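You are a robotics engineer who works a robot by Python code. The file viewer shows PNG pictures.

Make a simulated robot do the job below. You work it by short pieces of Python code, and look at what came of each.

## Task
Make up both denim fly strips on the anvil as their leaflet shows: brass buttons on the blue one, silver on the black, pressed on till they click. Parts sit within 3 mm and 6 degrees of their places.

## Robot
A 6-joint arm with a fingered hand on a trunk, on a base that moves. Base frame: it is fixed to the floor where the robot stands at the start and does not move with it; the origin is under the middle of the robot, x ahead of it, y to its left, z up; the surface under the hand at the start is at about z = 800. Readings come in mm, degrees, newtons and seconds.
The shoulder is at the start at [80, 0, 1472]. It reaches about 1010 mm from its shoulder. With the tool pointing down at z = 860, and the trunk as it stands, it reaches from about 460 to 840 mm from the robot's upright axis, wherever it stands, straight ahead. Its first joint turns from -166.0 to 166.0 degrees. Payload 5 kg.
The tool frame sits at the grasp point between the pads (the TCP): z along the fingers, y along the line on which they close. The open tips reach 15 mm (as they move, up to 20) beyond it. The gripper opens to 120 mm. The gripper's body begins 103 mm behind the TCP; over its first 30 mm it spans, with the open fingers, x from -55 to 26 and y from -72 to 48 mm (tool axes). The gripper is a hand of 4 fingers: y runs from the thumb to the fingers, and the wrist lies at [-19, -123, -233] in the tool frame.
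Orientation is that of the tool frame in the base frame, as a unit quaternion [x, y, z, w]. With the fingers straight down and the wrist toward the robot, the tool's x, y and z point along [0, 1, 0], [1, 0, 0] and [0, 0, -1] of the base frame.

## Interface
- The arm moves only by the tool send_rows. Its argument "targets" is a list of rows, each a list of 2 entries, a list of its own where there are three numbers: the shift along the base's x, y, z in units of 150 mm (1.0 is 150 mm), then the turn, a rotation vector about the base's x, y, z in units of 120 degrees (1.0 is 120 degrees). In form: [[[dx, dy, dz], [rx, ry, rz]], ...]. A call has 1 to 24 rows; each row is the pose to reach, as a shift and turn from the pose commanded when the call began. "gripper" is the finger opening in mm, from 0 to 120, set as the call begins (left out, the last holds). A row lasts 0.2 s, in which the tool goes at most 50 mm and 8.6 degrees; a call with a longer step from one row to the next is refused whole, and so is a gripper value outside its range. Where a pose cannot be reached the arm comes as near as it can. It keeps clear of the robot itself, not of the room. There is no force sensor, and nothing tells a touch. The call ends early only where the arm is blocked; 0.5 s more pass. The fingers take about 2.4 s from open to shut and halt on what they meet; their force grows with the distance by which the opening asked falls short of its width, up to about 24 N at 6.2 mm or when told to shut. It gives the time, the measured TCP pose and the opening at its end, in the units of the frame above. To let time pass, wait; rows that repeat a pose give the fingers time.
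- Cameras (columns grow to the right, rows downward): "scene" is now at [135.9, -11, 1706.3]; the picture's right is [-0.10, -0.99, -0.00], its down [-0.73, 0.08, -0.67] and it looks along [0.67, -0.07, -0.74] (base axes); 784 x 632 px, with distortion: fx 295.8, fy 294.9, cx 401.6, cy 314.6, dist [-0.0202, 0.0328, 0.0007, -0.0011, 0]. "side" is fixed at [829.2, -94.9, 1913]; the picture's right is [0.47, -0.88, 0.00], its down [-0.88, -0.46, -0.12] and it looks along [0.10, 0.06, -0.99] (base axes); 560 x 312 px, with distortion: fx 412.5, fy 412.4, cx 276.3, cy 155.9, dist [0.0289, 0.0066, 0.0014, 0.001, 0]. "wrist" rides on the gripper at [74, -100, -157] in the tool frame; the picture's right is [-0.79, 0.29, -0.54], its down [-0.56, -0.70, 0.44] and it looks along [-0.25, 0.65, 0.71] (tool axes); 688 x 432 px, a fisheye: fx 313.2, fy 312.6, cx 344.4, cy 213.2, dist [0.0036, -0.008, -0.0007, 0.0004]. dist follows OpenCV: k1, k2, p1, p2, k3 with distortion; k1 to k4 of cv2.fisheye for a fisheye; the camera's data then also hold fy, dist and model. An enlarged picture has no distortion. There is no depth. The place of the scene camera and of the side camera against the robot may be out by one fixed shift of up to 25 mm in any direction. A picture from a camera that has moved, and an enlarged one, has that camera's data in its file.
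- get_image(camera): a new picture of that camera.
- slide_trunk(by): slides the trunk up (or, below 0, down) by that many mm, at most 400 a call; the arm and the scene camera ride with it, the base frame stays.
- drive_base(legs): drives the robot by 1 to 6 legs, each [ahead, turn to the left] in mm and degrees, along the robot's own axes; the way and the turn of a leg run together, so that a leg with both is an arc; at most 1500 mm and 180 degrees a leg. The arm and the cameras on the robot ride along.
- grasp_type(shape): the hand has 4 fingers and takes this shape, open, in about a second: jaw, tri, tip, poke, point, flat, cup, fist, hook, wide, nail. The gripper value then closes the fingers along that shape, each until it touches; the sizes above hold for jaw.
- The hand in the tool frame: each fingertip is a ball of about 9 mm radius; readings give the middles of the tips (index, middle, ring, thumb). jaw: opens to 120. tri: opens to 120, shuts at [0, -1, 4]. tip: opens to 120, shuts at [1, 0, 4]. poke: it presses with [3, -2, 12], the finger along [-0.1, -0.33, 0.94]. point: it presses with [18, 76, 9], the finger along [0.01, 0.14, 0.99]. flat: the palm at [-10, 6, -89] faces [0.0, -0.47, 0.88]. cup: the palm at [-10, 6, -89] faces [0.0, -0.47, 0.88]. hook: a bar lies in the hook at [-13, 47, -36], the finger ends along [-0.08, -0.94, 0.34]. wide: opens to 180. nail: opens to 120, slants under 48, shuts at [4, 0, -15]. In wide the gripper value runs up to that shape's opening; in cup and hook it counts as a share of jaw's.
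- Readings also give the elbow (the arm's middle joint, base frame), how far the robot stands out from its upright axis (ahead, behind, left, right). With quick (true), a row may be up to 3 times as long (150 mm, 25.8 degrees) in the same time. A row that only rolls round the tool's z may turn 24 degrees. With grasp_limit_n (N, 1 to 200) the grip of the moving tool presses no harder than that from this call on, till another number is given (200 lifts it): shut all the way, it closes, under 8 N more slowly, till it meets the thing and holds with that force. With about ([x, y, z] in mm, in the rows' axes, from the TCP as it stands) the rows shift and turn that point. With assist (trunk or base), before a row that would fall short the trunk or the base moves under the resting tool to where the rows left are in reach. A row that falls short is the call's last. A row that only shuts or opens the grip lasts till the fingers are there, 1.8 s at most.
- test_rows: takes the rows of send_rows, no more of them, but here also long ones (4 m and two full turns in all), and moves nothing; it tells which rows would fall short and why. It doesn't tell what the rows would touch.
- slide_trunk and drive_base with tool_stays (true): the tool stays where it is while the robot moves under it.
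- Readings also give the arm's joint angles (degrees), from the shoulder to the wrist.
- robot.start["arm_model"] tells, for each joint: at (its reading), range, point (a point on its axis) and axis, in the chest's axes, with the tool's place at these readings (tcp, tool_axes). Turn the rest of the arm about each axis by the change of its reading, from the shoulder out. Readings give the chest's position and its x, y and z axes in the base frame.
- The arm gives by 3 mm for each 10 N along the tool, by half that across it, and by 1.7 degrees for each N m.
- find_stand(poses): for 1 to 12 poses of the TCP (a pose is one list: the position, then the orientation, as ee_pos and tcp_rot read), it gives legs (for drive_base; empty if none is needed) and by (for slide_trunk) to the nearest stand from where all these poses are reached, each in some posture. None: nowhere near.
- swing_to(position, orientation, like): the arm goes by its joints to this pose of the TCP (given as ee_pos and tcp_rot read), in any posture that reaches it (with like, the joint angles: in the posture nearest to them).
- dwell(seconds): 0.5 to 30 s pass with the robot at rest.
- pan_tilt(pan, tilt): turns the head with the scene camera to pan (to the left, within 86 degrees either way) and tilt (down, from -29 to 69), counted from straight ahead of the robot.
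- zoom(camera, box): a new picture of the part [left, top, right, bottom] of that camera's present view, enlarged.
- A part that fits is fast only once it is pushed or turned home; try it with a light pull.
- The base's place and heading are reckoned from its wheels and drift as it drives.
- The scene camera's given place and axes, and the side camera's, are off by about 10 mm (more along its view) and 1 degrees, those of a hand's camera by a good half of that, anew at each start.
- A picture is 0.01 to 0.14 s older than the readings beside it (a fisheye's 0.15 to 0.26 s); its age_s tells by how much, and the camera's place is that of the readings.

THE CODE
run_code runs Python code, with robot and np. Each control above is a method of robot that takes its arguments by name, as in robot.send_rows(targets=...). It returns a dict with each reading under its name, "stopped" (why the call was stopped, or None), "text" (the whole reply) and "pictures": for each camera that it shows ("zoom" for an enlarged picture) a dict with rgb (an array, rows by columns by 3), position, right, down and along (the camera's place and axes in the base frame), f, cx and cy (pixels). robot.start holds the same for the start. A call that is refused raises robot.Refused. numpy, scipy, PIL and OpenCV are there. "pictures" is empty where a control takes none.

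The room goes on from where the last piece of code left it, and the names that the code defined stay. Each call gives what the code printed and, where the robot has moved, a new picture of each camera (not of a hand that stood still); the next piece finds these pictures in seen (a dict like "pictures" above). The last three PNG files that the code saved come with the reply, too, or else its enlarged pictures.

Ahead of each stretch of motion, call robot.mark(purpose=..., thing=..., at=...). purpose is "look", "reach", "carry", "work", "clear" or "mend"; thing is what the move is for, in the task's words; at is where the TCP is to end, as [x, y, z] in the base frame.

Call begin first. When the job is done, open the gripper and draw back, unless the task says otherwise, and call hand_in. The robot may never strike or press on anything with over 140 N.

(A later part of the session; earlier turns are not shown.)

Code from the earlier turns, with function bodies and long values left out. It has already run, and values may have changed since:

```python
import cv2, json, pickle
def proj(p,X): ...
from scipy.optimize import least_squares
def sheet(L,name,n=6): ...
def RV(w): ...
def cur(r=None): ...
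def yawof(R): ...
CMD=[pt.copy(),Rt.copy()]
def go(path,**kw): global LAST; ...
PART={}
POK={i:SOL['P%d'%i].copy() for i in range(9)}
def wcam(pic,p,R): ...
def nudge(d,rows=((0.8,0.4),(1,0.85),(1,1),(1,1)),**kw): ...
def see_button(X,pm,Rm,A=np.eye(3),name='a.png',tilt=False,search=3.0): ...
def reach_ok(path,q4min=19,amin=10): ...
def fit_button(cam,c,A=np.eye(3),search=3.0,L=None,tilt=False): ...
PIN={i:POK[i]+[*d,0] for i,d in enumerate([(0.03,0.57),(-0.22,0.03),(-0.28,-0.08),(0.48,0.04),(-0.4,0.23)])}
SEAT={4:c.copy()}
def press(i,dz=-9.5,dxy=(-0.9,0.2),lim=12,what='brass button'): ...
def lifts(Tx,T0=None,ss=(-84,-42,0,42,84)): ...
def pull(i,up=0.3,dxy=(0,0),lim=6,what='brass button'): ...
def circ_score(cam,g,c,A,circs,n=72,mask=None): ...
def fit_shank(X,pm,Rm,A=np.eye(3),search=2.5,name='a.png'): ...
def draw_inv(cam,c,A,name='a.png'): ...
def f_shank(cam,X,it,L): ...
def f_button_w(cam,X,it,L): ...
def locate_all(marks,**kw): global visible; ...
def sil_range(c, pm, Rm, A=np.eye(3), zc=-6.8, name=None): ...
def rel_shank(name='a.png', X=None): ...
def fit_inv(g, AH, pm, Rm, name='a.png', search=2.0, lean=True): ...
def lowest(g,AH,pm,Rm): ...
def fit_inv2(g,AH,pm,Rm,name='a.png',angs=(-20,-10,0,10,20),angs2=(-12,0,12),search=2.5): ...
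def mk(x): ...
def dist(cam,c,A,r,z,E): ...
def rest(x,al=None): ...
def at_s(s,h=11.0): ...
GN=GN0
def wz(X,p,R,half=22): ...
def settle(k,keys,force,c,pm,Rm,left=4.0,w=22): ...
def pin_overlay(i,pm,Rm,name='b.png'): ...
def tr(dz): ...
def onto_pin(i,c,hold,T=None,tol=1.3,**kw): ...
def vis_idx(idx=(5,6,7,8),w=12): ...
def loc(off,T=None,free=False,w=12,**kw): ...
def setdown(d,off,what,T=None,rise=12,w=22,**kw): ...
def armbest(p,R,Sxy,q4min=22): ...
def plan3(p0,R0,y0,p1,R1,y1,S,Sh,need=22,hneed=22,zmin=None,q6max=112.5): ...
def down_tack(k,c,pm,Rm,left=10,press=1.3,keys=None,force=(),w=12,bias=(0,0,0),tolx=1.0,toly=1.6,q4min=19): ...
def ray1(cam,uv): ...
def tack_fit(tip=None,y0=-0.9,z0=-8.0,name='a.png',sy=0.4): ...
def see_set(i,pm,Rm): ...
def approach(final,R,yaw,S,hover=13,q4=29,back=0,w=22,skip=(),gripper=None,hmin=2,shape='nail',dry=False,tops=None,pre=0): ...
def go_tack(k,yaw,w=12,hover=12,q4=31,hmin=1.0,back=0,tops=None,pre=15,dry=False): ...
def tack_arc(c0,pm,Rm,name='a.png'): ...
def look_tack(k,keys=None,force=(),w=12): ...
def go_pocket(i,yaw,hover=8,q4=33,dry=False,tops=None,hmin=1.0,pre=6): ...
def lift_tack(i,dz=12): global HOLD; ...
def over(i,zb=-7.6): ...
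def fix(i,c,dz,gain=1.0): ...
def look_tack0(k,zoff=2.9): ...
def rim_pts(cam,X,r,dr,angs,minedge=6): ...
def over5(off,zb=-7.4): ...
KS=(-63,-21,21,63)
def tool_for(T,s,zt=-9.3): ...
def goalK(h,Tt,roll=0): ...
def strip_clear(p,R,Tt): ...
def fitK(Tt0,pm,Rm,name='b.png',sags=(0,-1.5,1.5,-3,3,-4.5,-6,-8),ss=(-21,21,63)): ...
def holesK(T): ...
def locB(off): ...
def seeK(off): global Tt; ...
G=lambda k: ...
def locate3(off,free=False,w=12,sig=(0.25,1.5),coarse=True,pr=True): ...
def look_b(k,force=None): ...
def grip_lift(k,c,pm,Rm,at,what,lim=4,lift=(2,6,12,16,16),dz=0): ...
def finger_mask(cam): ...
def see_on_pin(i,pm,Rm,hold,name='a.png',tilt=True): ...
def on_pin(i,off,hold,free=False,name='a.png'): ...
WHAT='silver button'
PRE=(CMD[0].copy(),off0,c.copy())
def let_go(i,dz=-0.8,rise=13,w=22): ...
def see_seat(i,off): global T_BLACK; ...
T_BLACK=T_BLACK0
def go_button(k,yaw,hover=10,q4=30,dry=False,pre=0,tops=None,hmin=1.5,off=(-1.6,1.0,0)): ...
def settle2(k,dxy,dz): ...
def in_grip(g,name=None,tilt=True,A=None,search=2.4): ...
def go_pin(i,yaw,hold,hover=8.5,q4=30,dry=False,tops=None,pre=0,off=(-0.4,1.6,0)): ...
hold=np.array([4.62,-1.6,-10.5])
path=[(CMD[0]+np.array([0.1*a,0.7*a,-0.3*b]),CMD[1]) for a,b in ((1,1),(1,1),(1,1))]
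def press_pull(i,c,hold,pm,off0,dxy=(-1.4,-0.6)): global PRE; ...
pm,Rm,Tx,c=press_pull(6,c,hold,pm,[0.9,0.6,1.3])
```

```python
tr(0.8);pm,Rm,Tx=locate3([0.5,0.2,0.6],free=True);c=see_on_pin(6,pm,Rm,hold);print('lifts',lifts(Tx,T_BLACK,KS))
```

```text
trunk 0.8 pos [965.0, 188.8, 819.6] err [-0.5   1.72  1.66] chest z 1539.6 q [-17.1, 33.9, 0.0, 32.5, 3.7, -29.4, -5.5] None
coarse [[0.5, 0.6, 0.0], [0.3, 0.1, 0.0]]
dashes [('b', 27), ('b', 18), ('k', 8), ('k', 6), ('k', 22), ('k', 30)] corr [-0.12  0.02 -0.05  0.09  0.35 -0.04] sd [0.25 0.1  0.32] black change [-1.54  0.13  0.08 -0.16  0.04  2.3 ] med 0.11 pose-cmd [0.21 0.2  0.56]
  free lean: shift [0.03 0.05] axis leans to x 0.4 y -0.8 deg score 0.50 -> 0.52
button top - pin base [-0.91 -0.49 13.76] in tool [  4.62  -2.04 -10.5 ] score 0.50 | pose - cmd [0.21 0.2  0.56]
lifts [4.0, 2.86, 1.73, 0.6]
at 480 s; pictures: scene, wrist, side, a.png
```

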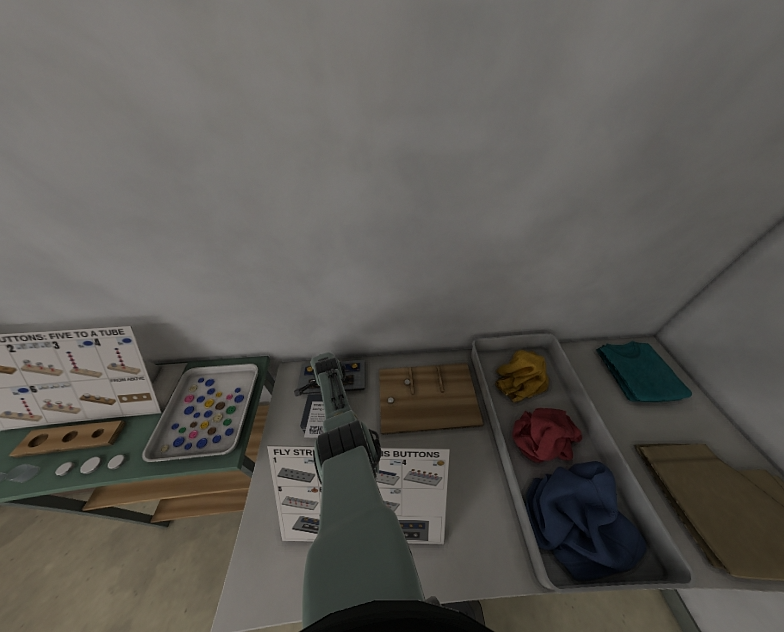

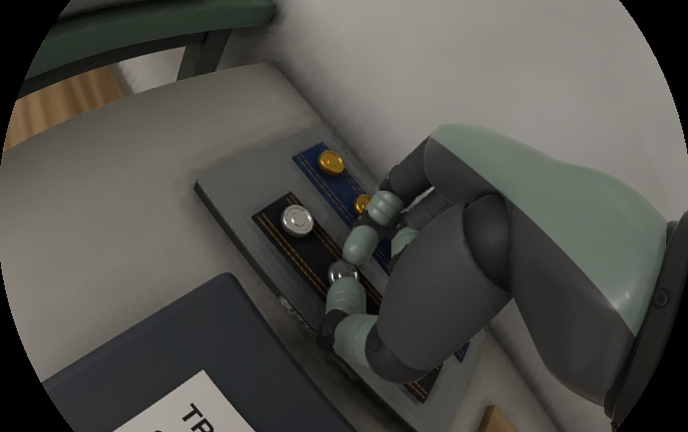

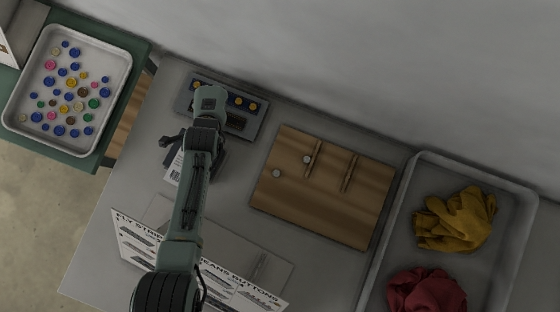

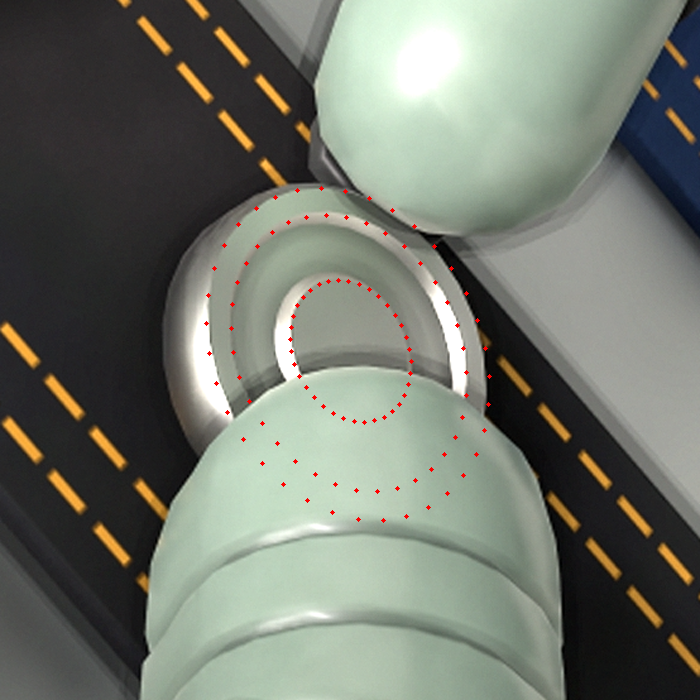

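```python
def set_back(i,d,off,hold):
    nudge(d,rows=((1,0.4),(1,0.9),(1,1),(1,1)))
    pm,Rm,Tx=locate3(off,free=True);c=see_on_pin(i,pm,Rm,hold);l=lifts(Tx,T_BLACK,KS);print('lifts',l)
    if l[8-i]>0.9 or max(l)>1.6: print('NOT FLAT');return False
    robot.mark(purpose='clear',thing='silver button on the black strip',at=(CMD[0]+[0,0,14]).tolist())
    dz=-max(l[8-i],0)*0.7
    go([(CMD[0]+[0,0,z],CMD[1]) for z in (dz,dz,dz+0.8,5,14,14,14)],gripper=22);return True
if set_back(6,(0.3,0.3,-2.7),[0.6,0.4,0.9],hold): pm,Rm=see_seat(6,[0.6,0.4,0.5])
```

```text
t 481.1 pos [964.7 189.3 816.8] err [-1.1   1.92  1.56] rot err [ 0.04 -0.16 -0.01] width 10.9 stopped None chest z 1539.6 q [-17.2, 34.6, 0.0, 30.7, 3.7, -28.3, -5.5]
  tips [3.8, 14.5, -13.9] [3.4, -17.8, -16.2]
coarse [[-0.3, -0.2, 0.0], [-0.3, -0.8, 0.0]]
dashes [('b', 27), ('b', 18), ('b', 8), ('k', 9), ('k', 6), ('k', 20), ('k', 29)] corr [-0.11  0.02 -0.05 -0.91  0.08  0.78] sd [0.16 0.09 0.2 ] black change [-0.02  0.07  0.16 -0.19  0.47  0.22] med 0.12 pose-cmd [-0.01  0.93  1.68]
  free lean: shift [0.   0.05] axis leans to x 0.3 y -0.8 deg score 0.51 -> 0.52
button top - pin base [-0.83  0.53 12.18] in tool [  4.61  -2.04 -10.5 ] score 0.51 | pose - cmd [-0.01  0.93  1.68]
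lifts [0.25, 0.23, 0.21, 0.19]
t 483.5 pos [964.5 188.9 831.4] err [-1.3   1.52  2.16] rot err [ 0.04 -0.16 -0.01] width 22.0 stopped None chest z 1539.6 q [-17.2, 32.0, 0.0, 38.3, 3.2, -33.2, -4.9]
  tips [4.7, 20.8, -13.9] [2.6, -21.5, -16.3]
dashes [('b', 28), ('b', 20), ('b', 8), ('k', 22), ('k', 30)] corr [-0.08 -0.12 -0.1  -1.25  0.08  1.28] sd [0.14 0.1  0.15] black change [ 0.   -0.    0.11 -0.09  0.3   0.01] med 0.11 pose-cmd [-0.65  0.48  1.78]
dashes [('b', 27), ('b', 20), ('b', 8), ('k', 6), ('k', 22), ('k', 31)] corr [-0.08 -0.06 -0.08 -0.01 -0.01  0.09] sd [0.16 0.11 0.22] black change [ 0.14  0.01  0.21 -0.06  0.28 -0.  ] med 0.08 pose-cmd [-0.67  0.47  1.87]
lifts [-0.15, -0.05, 0.04, 0.14]
  free lean: shift [0.03 0.02] axis leans to x -0.2 y -0.7 deg score 0.55 -> 0.52
button - expected [-0.2   0.43  0.  ] in tool [ 4.36 -0.79  4.58] score 0.55
seat - pocket [-0.35  0.23 11.2 ]
at 484 s; pictures: scene, wrist, side, a.png
```

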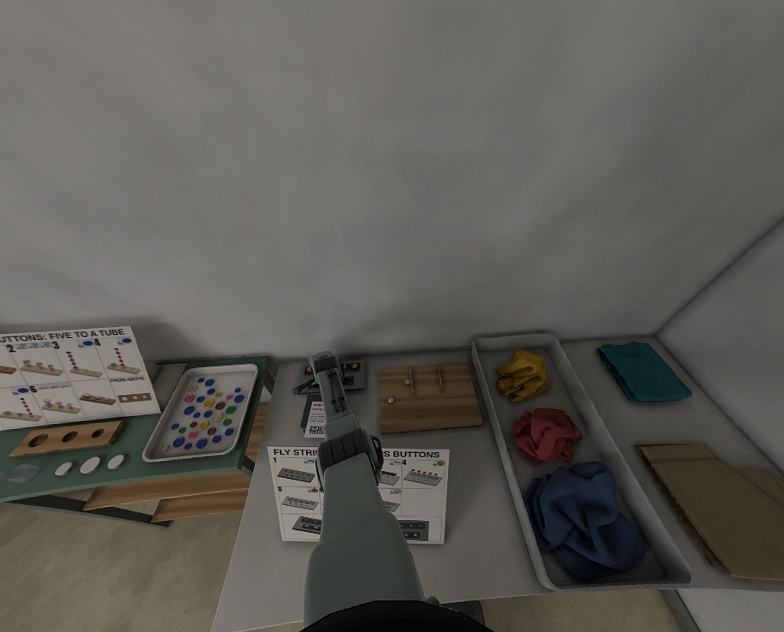

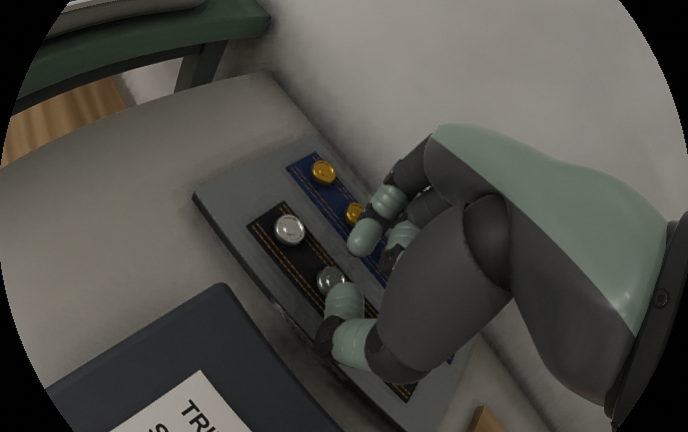

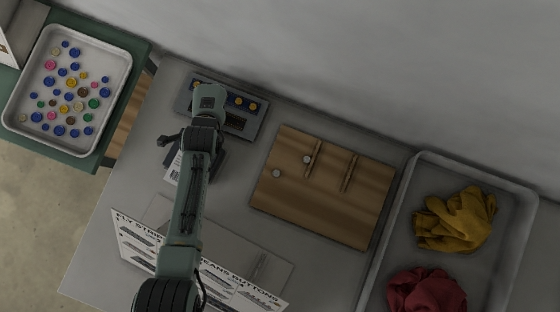

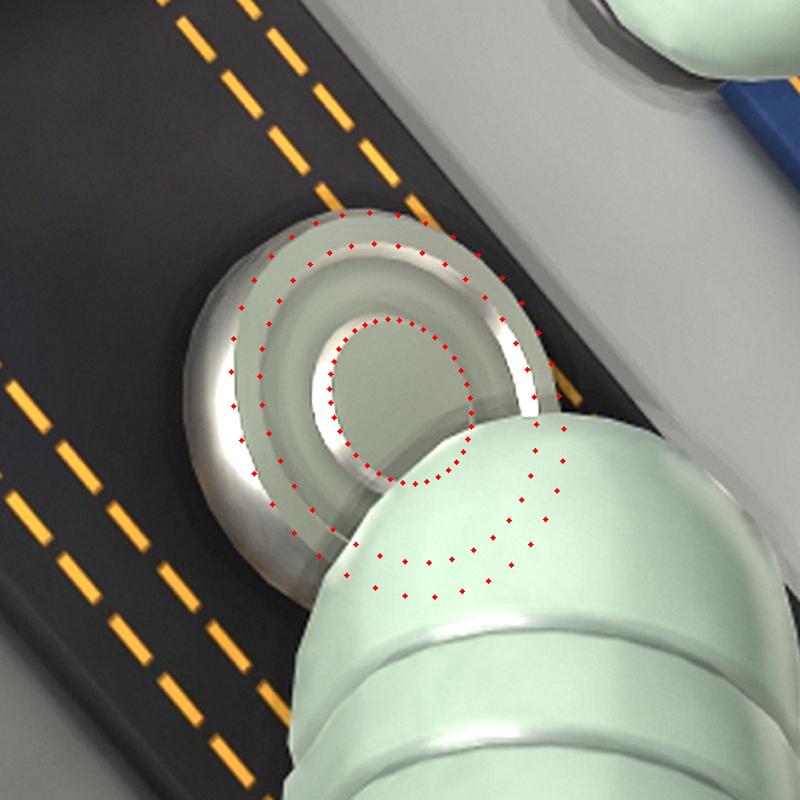

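```python
for yaw in (78,84):
    try: path,Sh=go_button('S0',yaw,dry=True,hover=9,q4=29,off=(-0.5,1.5,0));print([(np.round(p).astype(int).tolist(),round(yawof(R))) for p,R in path])
    except AssertionError as e: print('no',e)
```

```text
plan3 pen 0 arm 22 hand 24 q4 30 q6 67
  trunk 1558 rows 10 arm 22 (1, 'box', 24.6) mid 51 drop 0 True
hover arm [38. 30.] final rib1 28 S1 51 box 90
[([964, 174, 855], 31), ([960, 144, 863], 37), ([953, 108, 866], 44), ([946, 71, 866], 51), ([937, 36, 864], 58), ([928, 1, 857], 66), ([916, -31, 842], 73), ([909, -47, 826], 77), ([907, -52, 818], 78), ([907, -52, 818], 78)]
plan3 pen 0 arm 22 hand 28 q4 29 q6 71
  trunk 1546 rows 10 arm 22 (0, 'box', 26.1) mid 57 drop 0 True
hover arm [41. 29.] final rib1 25 S1 49 box 89
[([967, 174, 845], 31), ([967, 147, 860], 38), ([963, 113, 869], 46), ([956, 76, 873], 54), ([945, 38, 870], 61), ([933, 3, 860], 69), ([919, -28, 842], 77), ([910, -45, 825], 82), ([907, -51, 818], 84), ([907, -51, 818], 84)]
at 484 s; pictures: none, as the robot has not moved
```

```python
go_button('S0',79,hover=9,q4=29,off=(-0.5,1.5,0))
pm,Rm,c,d=look_b('S0')
```

```text
plan3 pen 0 arm 22 hand 25 q4 29 q6 67
  trunk 1558 rows 10 arm 22 (0, 'box', 24.6) mid 51 drop 0 True
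hover arm [41. 29.] final rib1 27 S1 51 box 90
trunk 16.5 pos [965.0, 189.6, 847.4] err [-0.8   2.22  1.66] chest z 1556.3 q [-17.2, 32.2, 0.0, 37.7, 3.2, -32.9, -5.0] None
(10, 20.6, [59, 68, 76, 86, 98, 111, 127, 137, 140, 140], 25)
t 486.7 pos [906.3 -50.1 823.5] err [-0.69  1.71  5.  ] rot err [ 0.11 -0.01 -0.02] width 22.0 stopped None chest z 1556.6 q [13.6, 32.4, 0.0, 32.5, 40.6, -67.0, -101.6]
  tips [4.7, 20.8, -13.9] [2.6, -21.5, -16.3]
locate n 1 of 1 corr [-0.   -0.    0.   -0.04 -1.41 -0.59] sd [0.76 0.71 1.37] rms 0.04
button - expected [ 0.06 -0.02  0.  ] in tool [4.14 0.31 2.51] score 0.60
to go [  0.29   1.2  -13.41] in tool [-0.06  1.21 13.41] pose-cmd [-0.73  0.3   4.41]
at 487 s; pictures: scene, wrist, side, a.png
```

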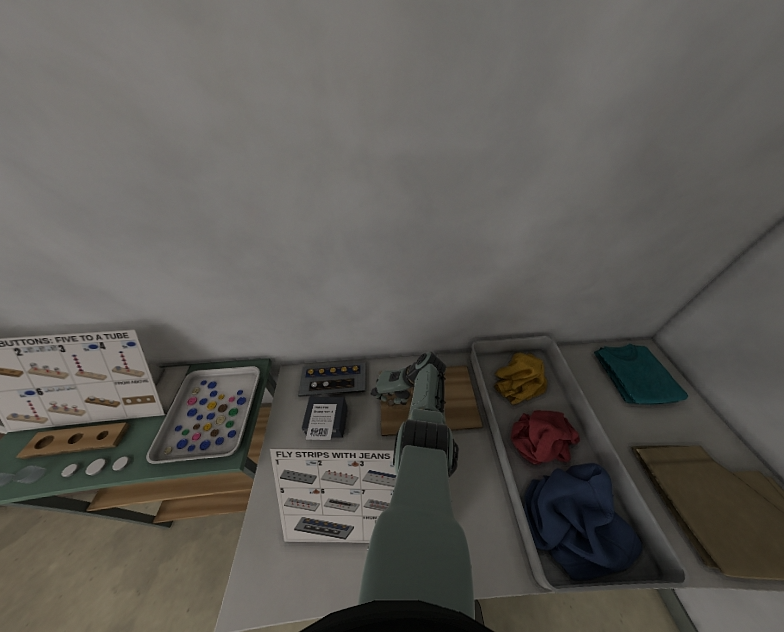

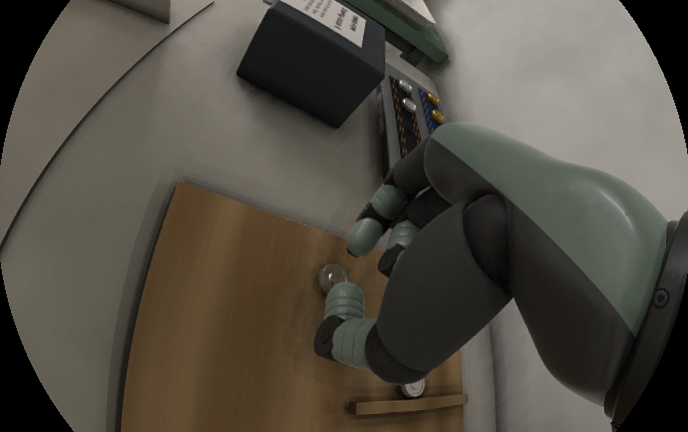

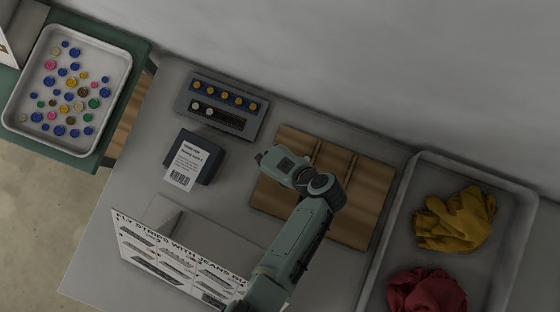

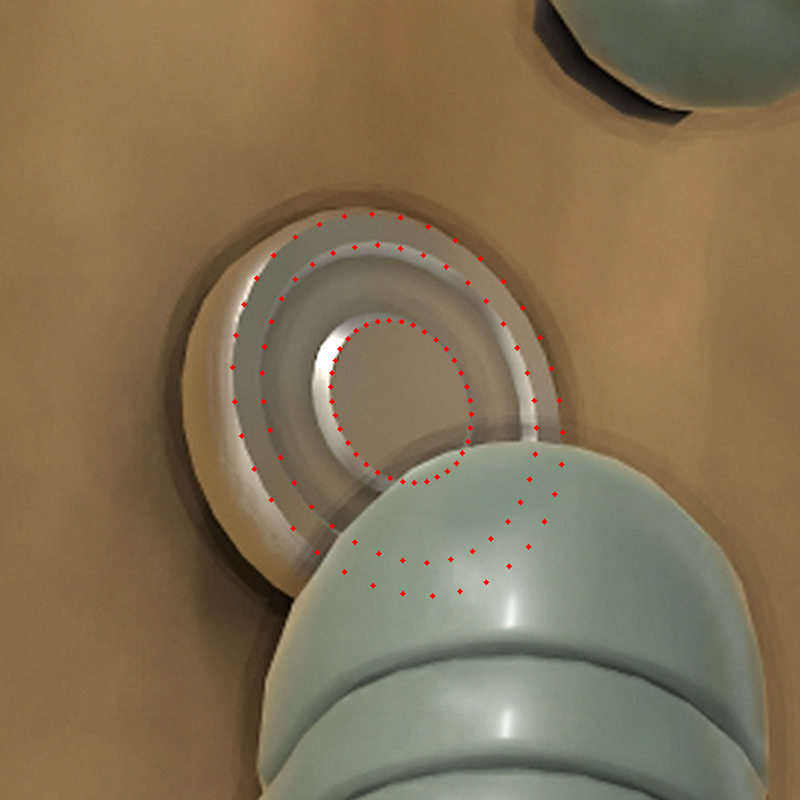

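```python
def locate_btn(Xs,p,R,sig=(0.25,2.0)):
    p0,R0=p.copy(),R.copy();pics=[wz(X,p,R,26) for X in Xs];x=np.zeros(6);L=[]
    for it in range(2):
        obs=[];L=[]
        for X,q in zip(Xs,pics):
            if q is None: continue
            cam=wcam(q,p,R);c_,s_=fit_button(cam,X,search=3.0 if it==0 else 1.5,L=L)
            if s_>0.25: obs.append((q,X,proj(cam,c_)[0],s_,np.linalg.norm(X-cam['position'])))
        res=lambda x:np.concatenate([(proj(wcam(q,p0+x[3:],RV(x[:3])@R0),X)[0]-uv)/q['f']*D/0.22 for q,X,uv,s_,D in obs]+[x[:3]/sig[0],x[3:]/sig[1]])
        f=least_squares(res,x,loss='soft_l1');x=f.x;p=p0+x[3:];R=RV(x[:3])@R0
    print('marks',[round(o[3],2) for o in obs],'corr',x,'sd',np.sqrt(np.diag(np.linalg.inv(f.jac.T@f.jac)))[3:],'res',np.round(f.fun[:-6]*0.22,2));sheet([cv2.resize(l,(240,240)) for l in L],'b.png',len(L));return p,R
def look_c(k,extra,off):
    pm,Rm=locate_btn([PART[k]+[0,0,9]]+extra,CMD[0]+np.array(off),cur()[1]);c=see_button(PART[k]+[0,0,9],pm,Rm);d=(c-Rm@GN)-pm;print('to go',d,'in tool',d@Rm,'pose-cmd',pm-CMD[0]);return pm,Rm,c,d
EX=[PART['S1']+[0,0,9],SEAT[5],SEAT[6],SEAT[0]]
pm,Rm,c,d=look_c('S0',EX,[-0.7,0.6,3.5])
```

```text
marks [np.float64(0.58), np.float64(0.54), np.float64(0.74), np.float64(0.77), np.float64(0.64)] corr [-0.2  -0.12 -0.05  0.64  0.39 -0.32] sd [0.32 0.16 0.4 ] res [-0.02  0.01  0.04 -0.01  0.07  0.26 -0.2  -0.2   0.06 -0.02]
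button - expected [0.03 0.04 0.  ] in tool [ 4.71 -0.44  1.27] score 0.58
to go [ -0.39   0.53 -12.17] in tool [ 0.51  0.46 12.17] pose-cmd [-0.06  0.99  3.18]
at 487 s; pictures: b.png, a.png
```

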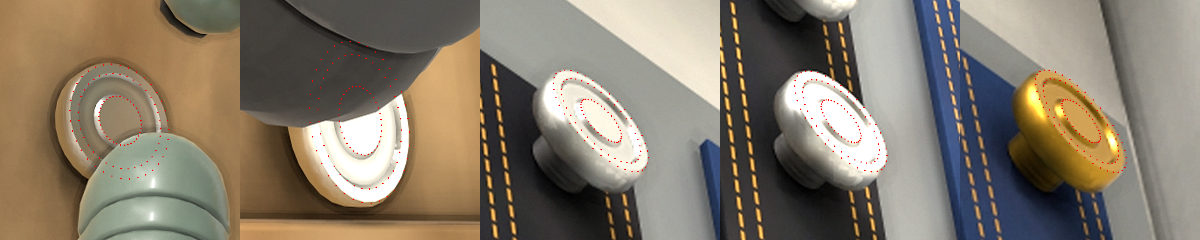

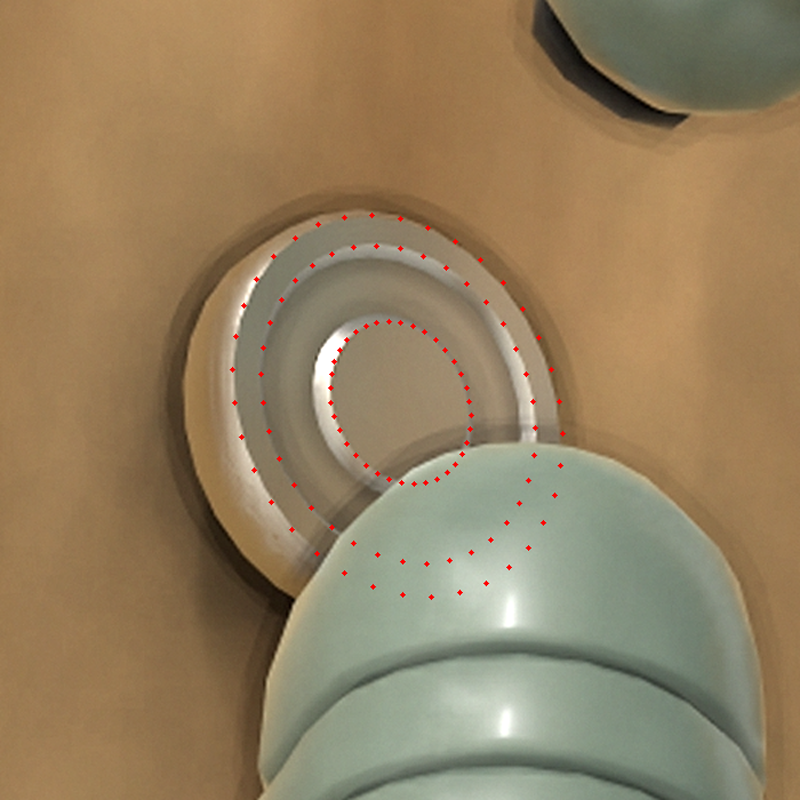

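```python
tr(d[2]+0.1);pm,Rm,c,d=look_c('S0',EX,[-0.1,1.0,3.0])
```

```text
trunk -12.1 pos [906.3, -49.7, 810.4] err [-0.69  2.11  4.  ] chest z 1545.5 q [13.5, 32.5, 0.0, 32.4, 40.5, -66.9, -101.5] None
marks [np.float64(0.71), np.float64(0.69), np.float64(0.73), np.float64(0.78), np.float64(0.65)] corr [-0.12 -0.19  0.05  0.51 -0.09  1.7 ] sd [0.31 0.16 0.37] res [-0.06 -0.02  0.07  0.01  0.14  0.26 -0.11 -0.06 -0.02 -0.12]
button - expected [0.08 0.   0.  ] in tool [ 5.1  -0.53 -9.31] score 0.71
to go [-0.81  0.54 -1.6 ] in tool [0.9  0.37 1.59] pose-cmd [0.41 0.91 4.7 ]
at 487 s; pictures: scene, wrist, side, b.png, a.png
```

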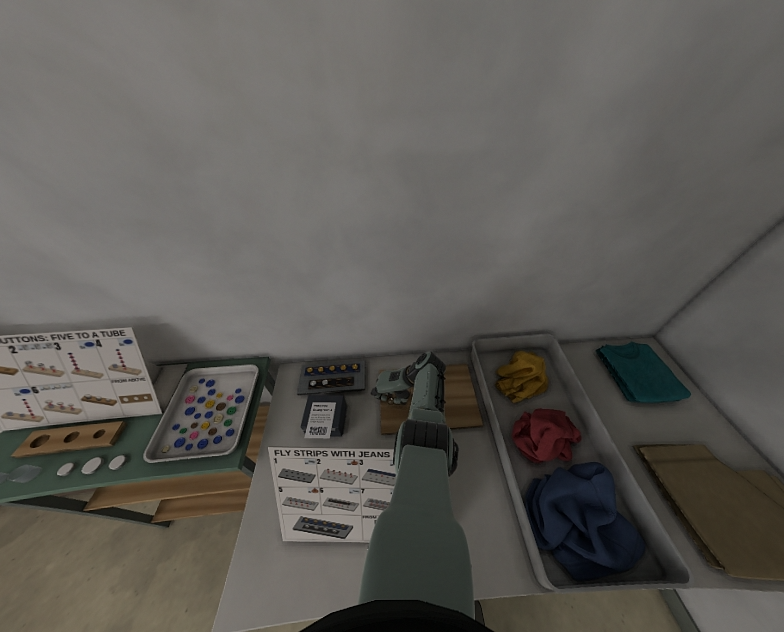

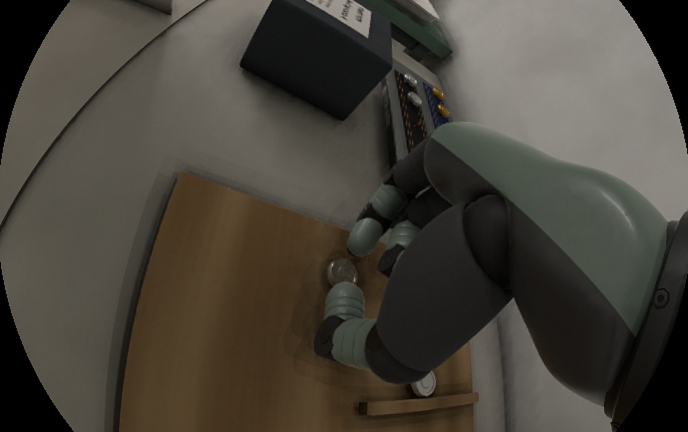

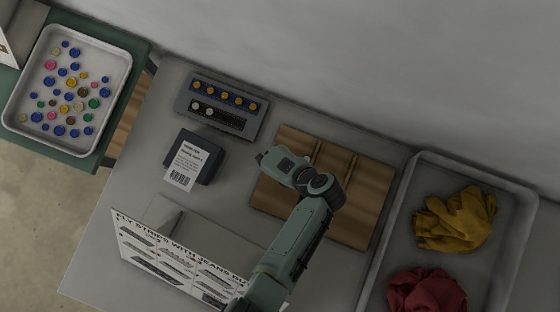

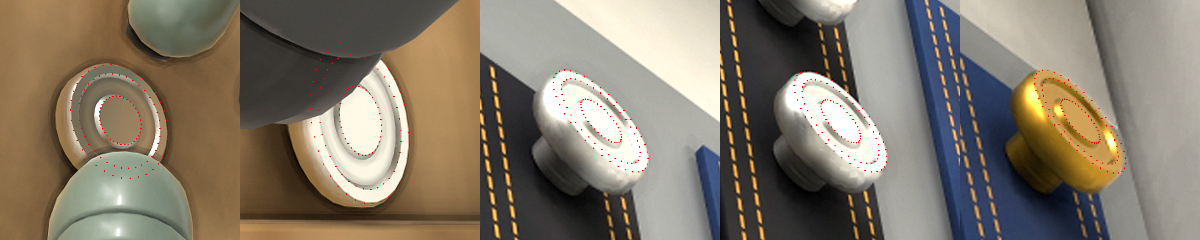

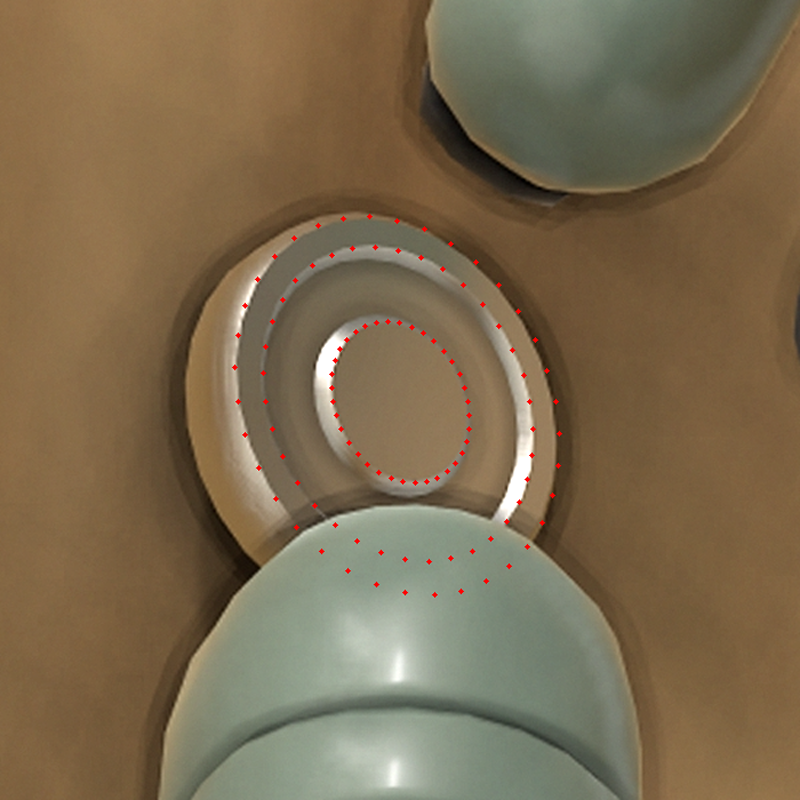

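```python
path=[(CMD[0]+np.array([-0.5,0.25,-1.0]),CMD[1])]*3;assert reach_ok(path);go(path)
pm,Rm,c,d=look_c('S0',EX,[0.1,1.0,4.0]);g=d@Rm
if abs(g[0])<1.0 and abs(g[1])<1.8 and abs(d[2])<1.0:
    hold=grip_lift('S0',c,pm,Rm,PIN[7],'silver button onto its tack in the black strip',dz=min(0,round(float(d[2])*0.7,1)));PART.pop('S0')
```

```text
reach: arm 28 q4 30..30 True
t 488.1 pos [906.1 -49.2 809.4] err [-0.39  2.36  4.  ] rot err [-0.1   0.13 -0.25] width 22.0 stopped None chest z 1545.8 q [13.5, 32.3, 0.0, 32.5, 40.5, -66.8, -101.5]
  tips [4.7, 20.8, -13.9] [2.6, -21.5, -16.3]
marks [np.float64(0.73), np.float64(0.79), np.float64(0.46), np.float64(0.52), np.float64(0.51)] corr [-0.03 -0.13  0.11 -0.4  -0.54 -1.37] sd [0.37 0.17 0.43] res [-0.07  0.11  0.05 -0.05  0.28  0.36 -0.33 -0.39 -0.   -0.03]
button - expected [0.05 0.1  0.  ] in tool [  4.02   0.   -12.37] score 0.73
to go [0.35 0.85 1.47] in tool [-0.18  0.9  -1.47] pose-cmd [-0.3   0.46  2.63]
at 488 s; pictures: scene, wrist, side, b.png, a.png
```

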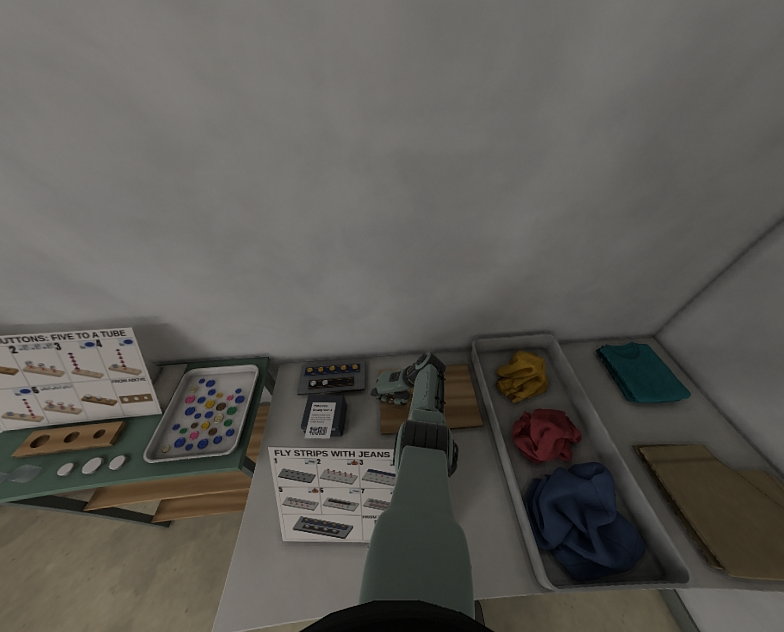

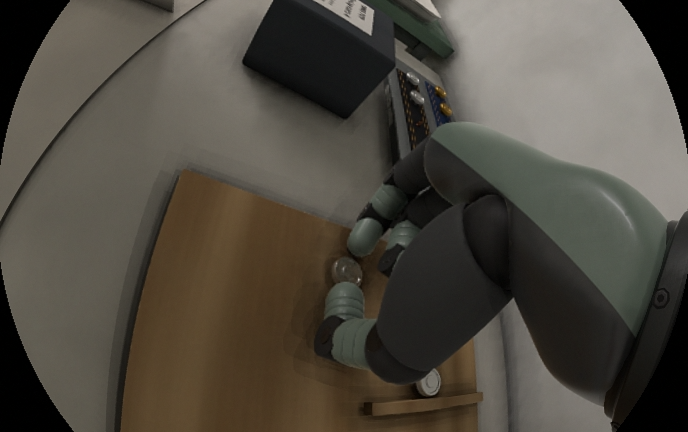

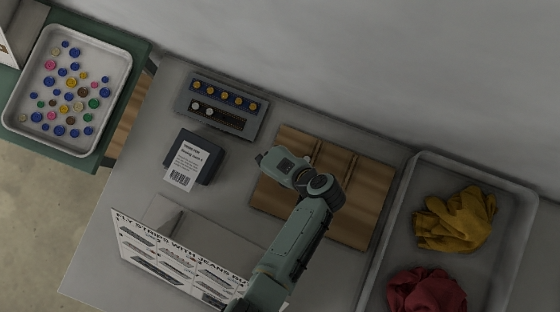

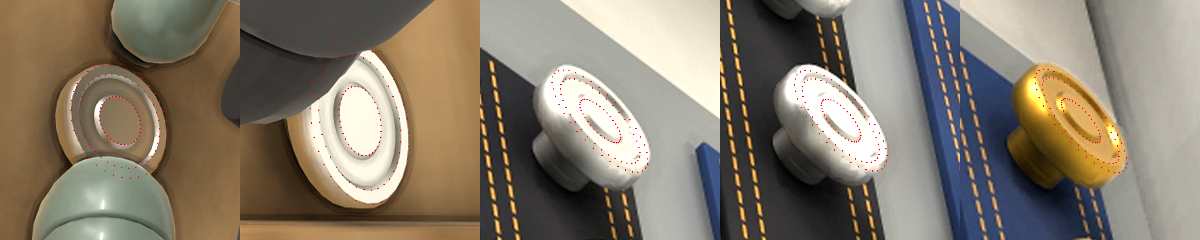

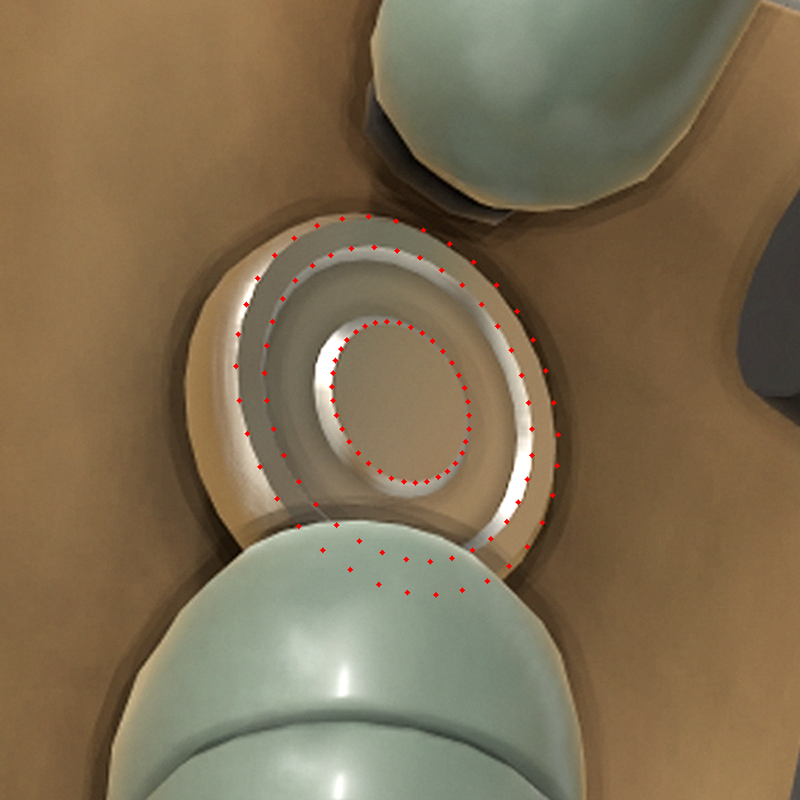

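```python
pm,Rm=locate_btn([PART['S0']+[0,0,9]]+EX,pm,RV([-0.1,-0.05,0])@Rm);c=see_button(PART['S0']+[0,0,9],pm,Rm);d=(c-Rm@GN)-pm;print(d,d@Rm,pm-CMD[0])
```

```text
marks [np.float64(0.69), np.float64(0.77), np.float64(0.73), np.float64(0.77), np.float64(0.64)] corr [ 0.01 -0.03 -0.02  0.32  0.08 -0.43] sd [0.32 0.16 0.37] res [-0.    0.04  0.   -0.01  0.22  0.27 -0.2  -0.24 -0.02 -0.04]
button - expected [ 0.07 -0.08  0.  ] in tool [  4.24  -0.34 -12.8 ] score 0.73
[0.07 0.57 1.9 ] [ 0.04  0.56 -1.9 ] [0.02 0.54 2.2 ]
at 488 s; pictures: b.png, a.png
```

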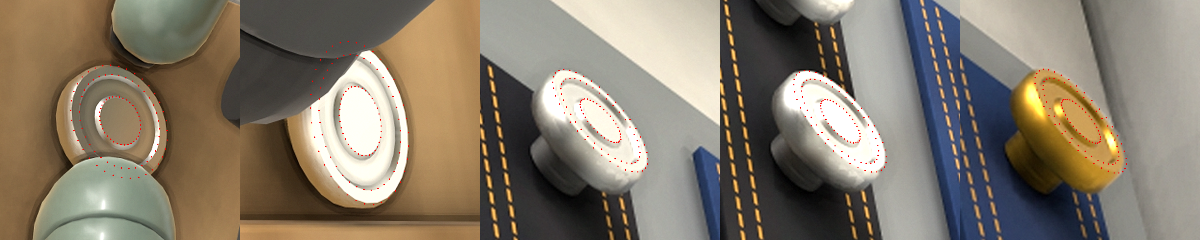

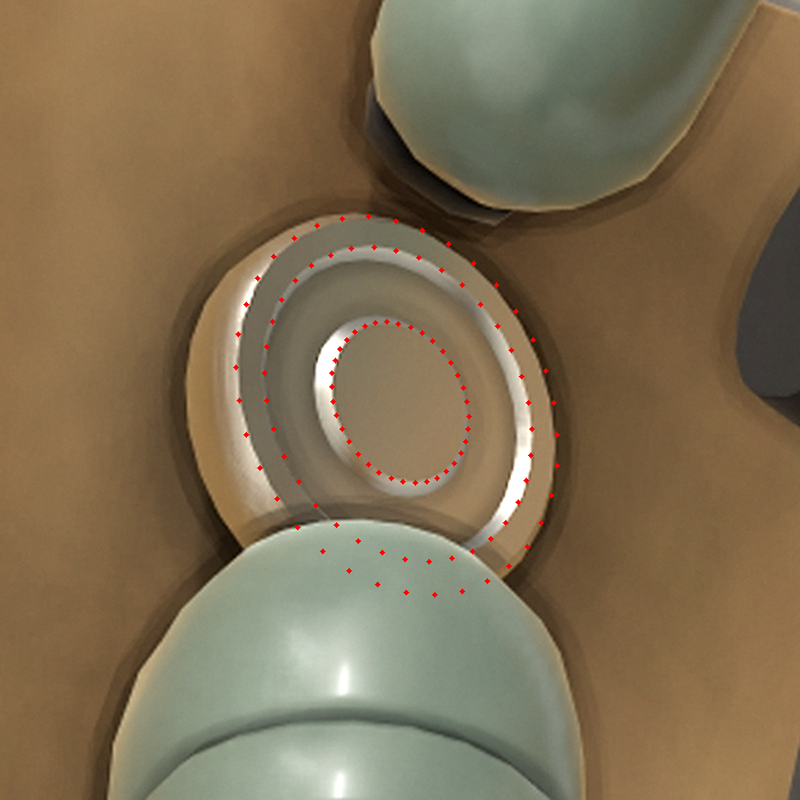

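```python
go([(CMD[0]+np.array([0,0.2,1.0]),CMD[1])]*3)
pm,Rm=locate_btn([PART['S0']+[0,0,9]]+EX,CMD[0]+[0.1,0.7,3.0],RV([-0.12,-0.15,0.05])@cur()[1]);c=see_button(PART['S0']+[0,0,9],pm,Rm);d=(c-Rm@GN)-pm;g=d@Rm;print(d,g,pm-CMD[0])
if abs(g[0])<1.0 and abs(g[1])<1.8 and abs(d[2])<0.8:
    hold=grip_lift('S0',c,pm,Rm,PIN[7],'silver button onto its tack in the black strip',dz=0);PART.pop('S0')
```

```text
t 488.8 pos [905.7 -49.3 809.4] err [-0.79  2.06  3.  ] rot err [-0.1   0.13 -0.25] width 22.0 stopped None chest z 1544.4 q [13.4, 32.1, 0.0, 33.1, 40.4, -67.1, -101.2]
  tips [4.7, 20.8, -13.9] [2.6, -21.5, -16.3]
marks [np.float64(0.71), np.float64(0.8), np.float64(0.71), np.float64(0.78), np.float64(0.66)] corr [-0.07 -0.06 -0.04 -0.14  0.59 -0.28] sd [0.31 0.16 0.36] res [-0.01 -0.03  0.01  0.02  0.25  0.36 -0.2  -0.09 -0.03 -0.11]
button - expected [-0.01 -0.    0.  ] in tool [  4.1   -1.2  -11.29] score 0.71
[ 0.04 -0.31  0.39] [-0.1  -0.3  -0.39] [-0.04  1.29  2.72]
t 490.1 pos [905.9 -49.3 809.6] err [-0.59  2.06  3.2 ] rot err [-0.1   0.13 -0.25] width 12.5 stopped None chest z 1544.5 q [13.4, 32.1, 0.0, 33.1, 40.4, -67.1, -101.2]
  tips [5.5, 14.8, -15.7] [1.8, -19.0, -17.6]
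  free lean: shift [0.   0.02] axis leans to x 0.3 y -0.4 deg score 0.52 -> 0.52
  t 490.1 in grip [  4.21  -2.18 -11.29] score 0.52
t 491.3 pos [905.4 -49.5 825. ] err [-1.09  1.86  2.6 ] rot err [-0.11  0.01 -0.25] width 12.6 stopped None chest z 1544.4 q [13.4, 29.6, 0.0, 40.4, 39.2, -70.8, -97.9]
  tips [4.8, 12.9, -14.3] [3.3, -18.7, -17.2]
  free lean: shift [-0.06 -0.04] axis leans to x -1.1 y -1.6 deg score 0.46 -> 0.48
  t 491.3 in grip [  4.57  -2.48 -11.29] score 0.46
hold [  4.35  -2.18 -10.82] g1 [  4.21  -2.18 -11.29] g2 [  4.57  -2.48 -11.29]
at 491 s; pictures: scene, wrist, side, b.png, a.png
```

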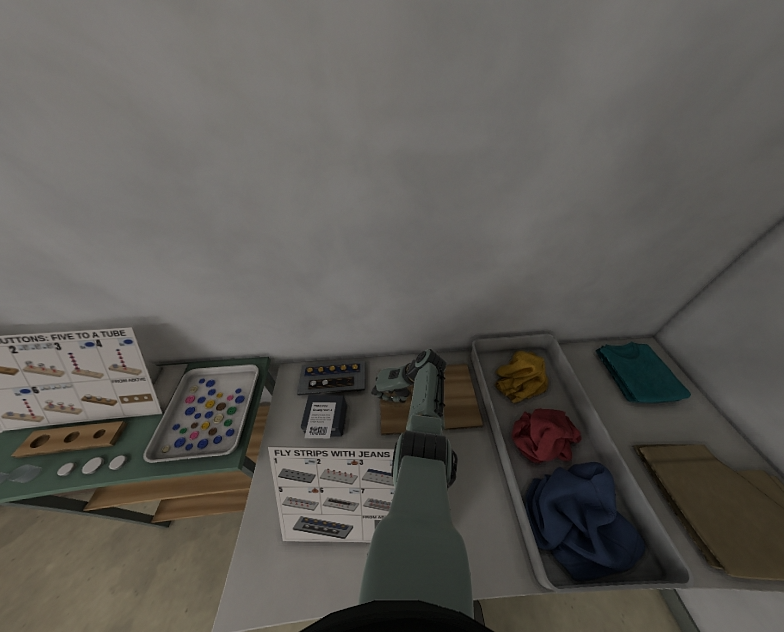

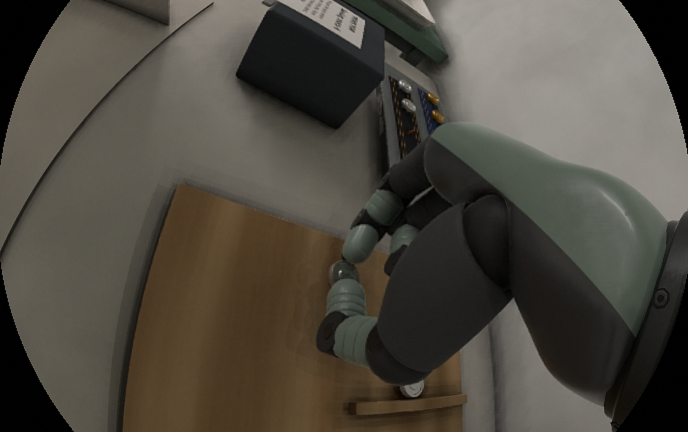

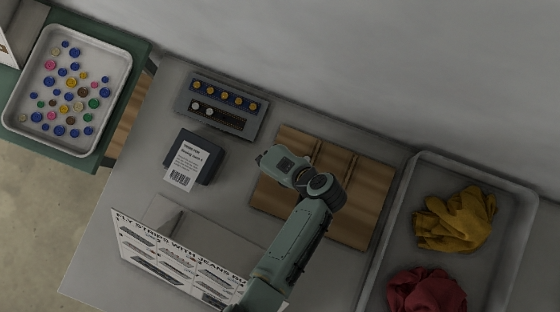

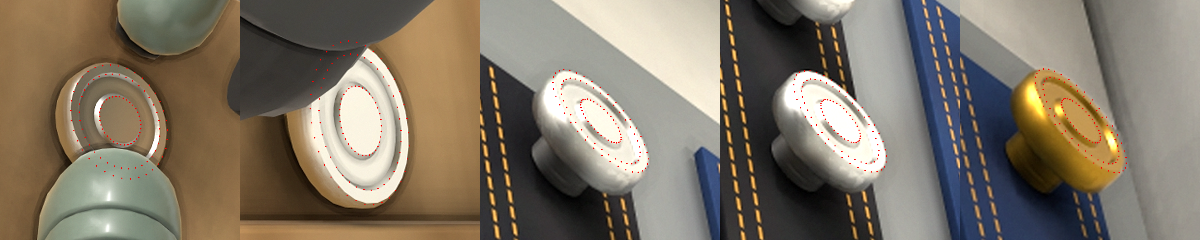

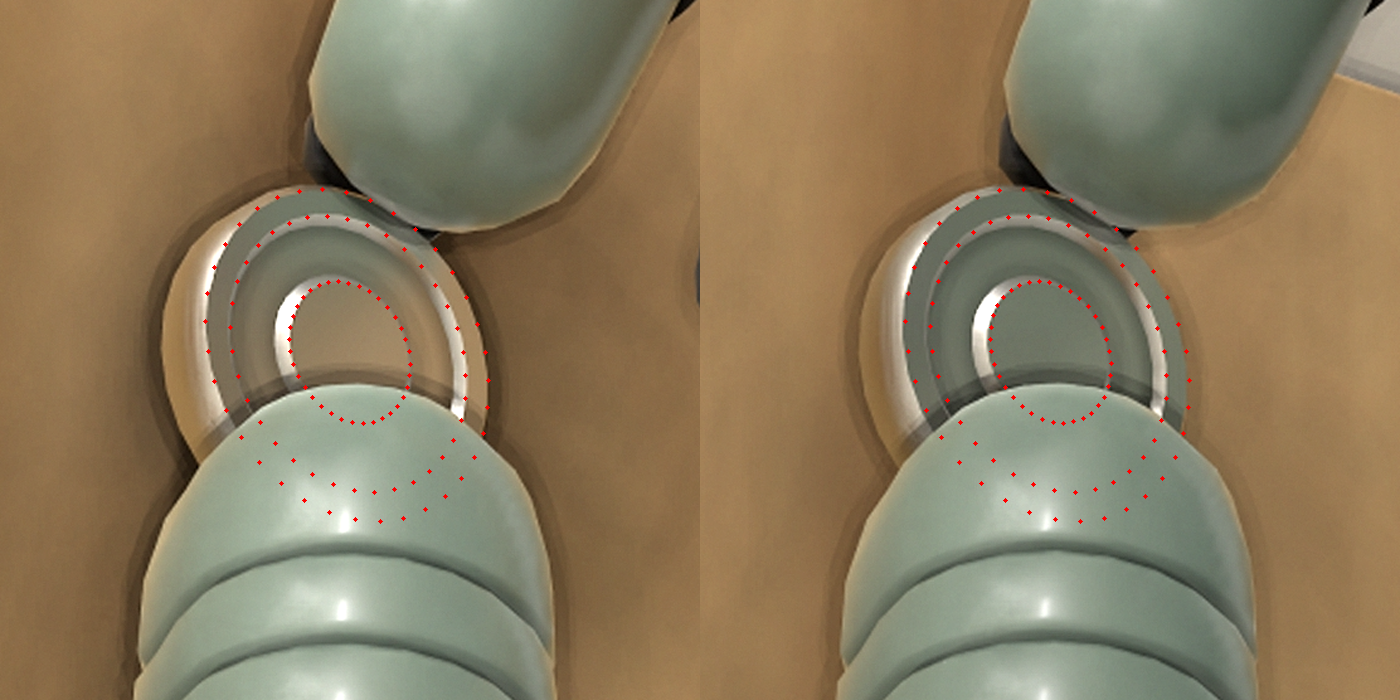

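```python
hold=np.array([4.3,-2.05,-10.65])
go_pin(7,40,hold,hover=8.5,q4=30.5,off=(0.2,0.8,0))
pm,Rm,Tx=locate3([0.2,0.8,1.8]);c=see_on_pin(7,pm,Rm,hold);pin_overlay(7,pm,Rm)
```

```text
plan3 pen 0 arm 20 hand 35 q4 31 q6 71
  trunk 1546 rows 9 arm 20 (7, 'P2', 14.5) mid 44 drop 0 True
hover arm [35. 31.] final P2 8 P6 18 P8 23
(9, 18.6, [135, 122, 106, 90, 75, 63, 57, 55, 55], 31)
t 493.5 pos [971.3 147.4 828. ] err [-0.19  0.95  3.71] rot err [-0.06  0.15  0.1 ] width 12.0 stopped None chest z 1544.4 q [-10.5, 33.5, 0.0, 34.1, 22.8, -34.9, -36.6]
  tips [4.8, 12.9, -14.3] [3.3, -18.7, -17.2]
coarse [[-1.5, 0.3, 0.0], [-2.0, 0.3, 0.0]]
dashes [('b', 25), ('b', 33), ('b', 15), ('k', 25), ('k', 34), ('k', 30)] corr [-0.11 -0.01 -0.12 -1.41 -0.68  1.96] sd [0.16 0.07 0.14] black change [ 0.01 -0.    0.05  0.04 -0.07  0.01] med 0.13 pose-cmd [ 0.55 -0.17  3.76]
  free lean: shift [-0.01 -0.  ] axis leans to x -0.4 y 0.2 deg score 0.46 -> 0.45
button top - pin base [ 0.26 -0.74 23.47] in tool [  4.52  -2.01 -10.65] score 0.46 | pose - cmd [ 0.55 -0.17  3.76]
at 494 s; pictures: scene, wrist, side, a.png, b.png
```

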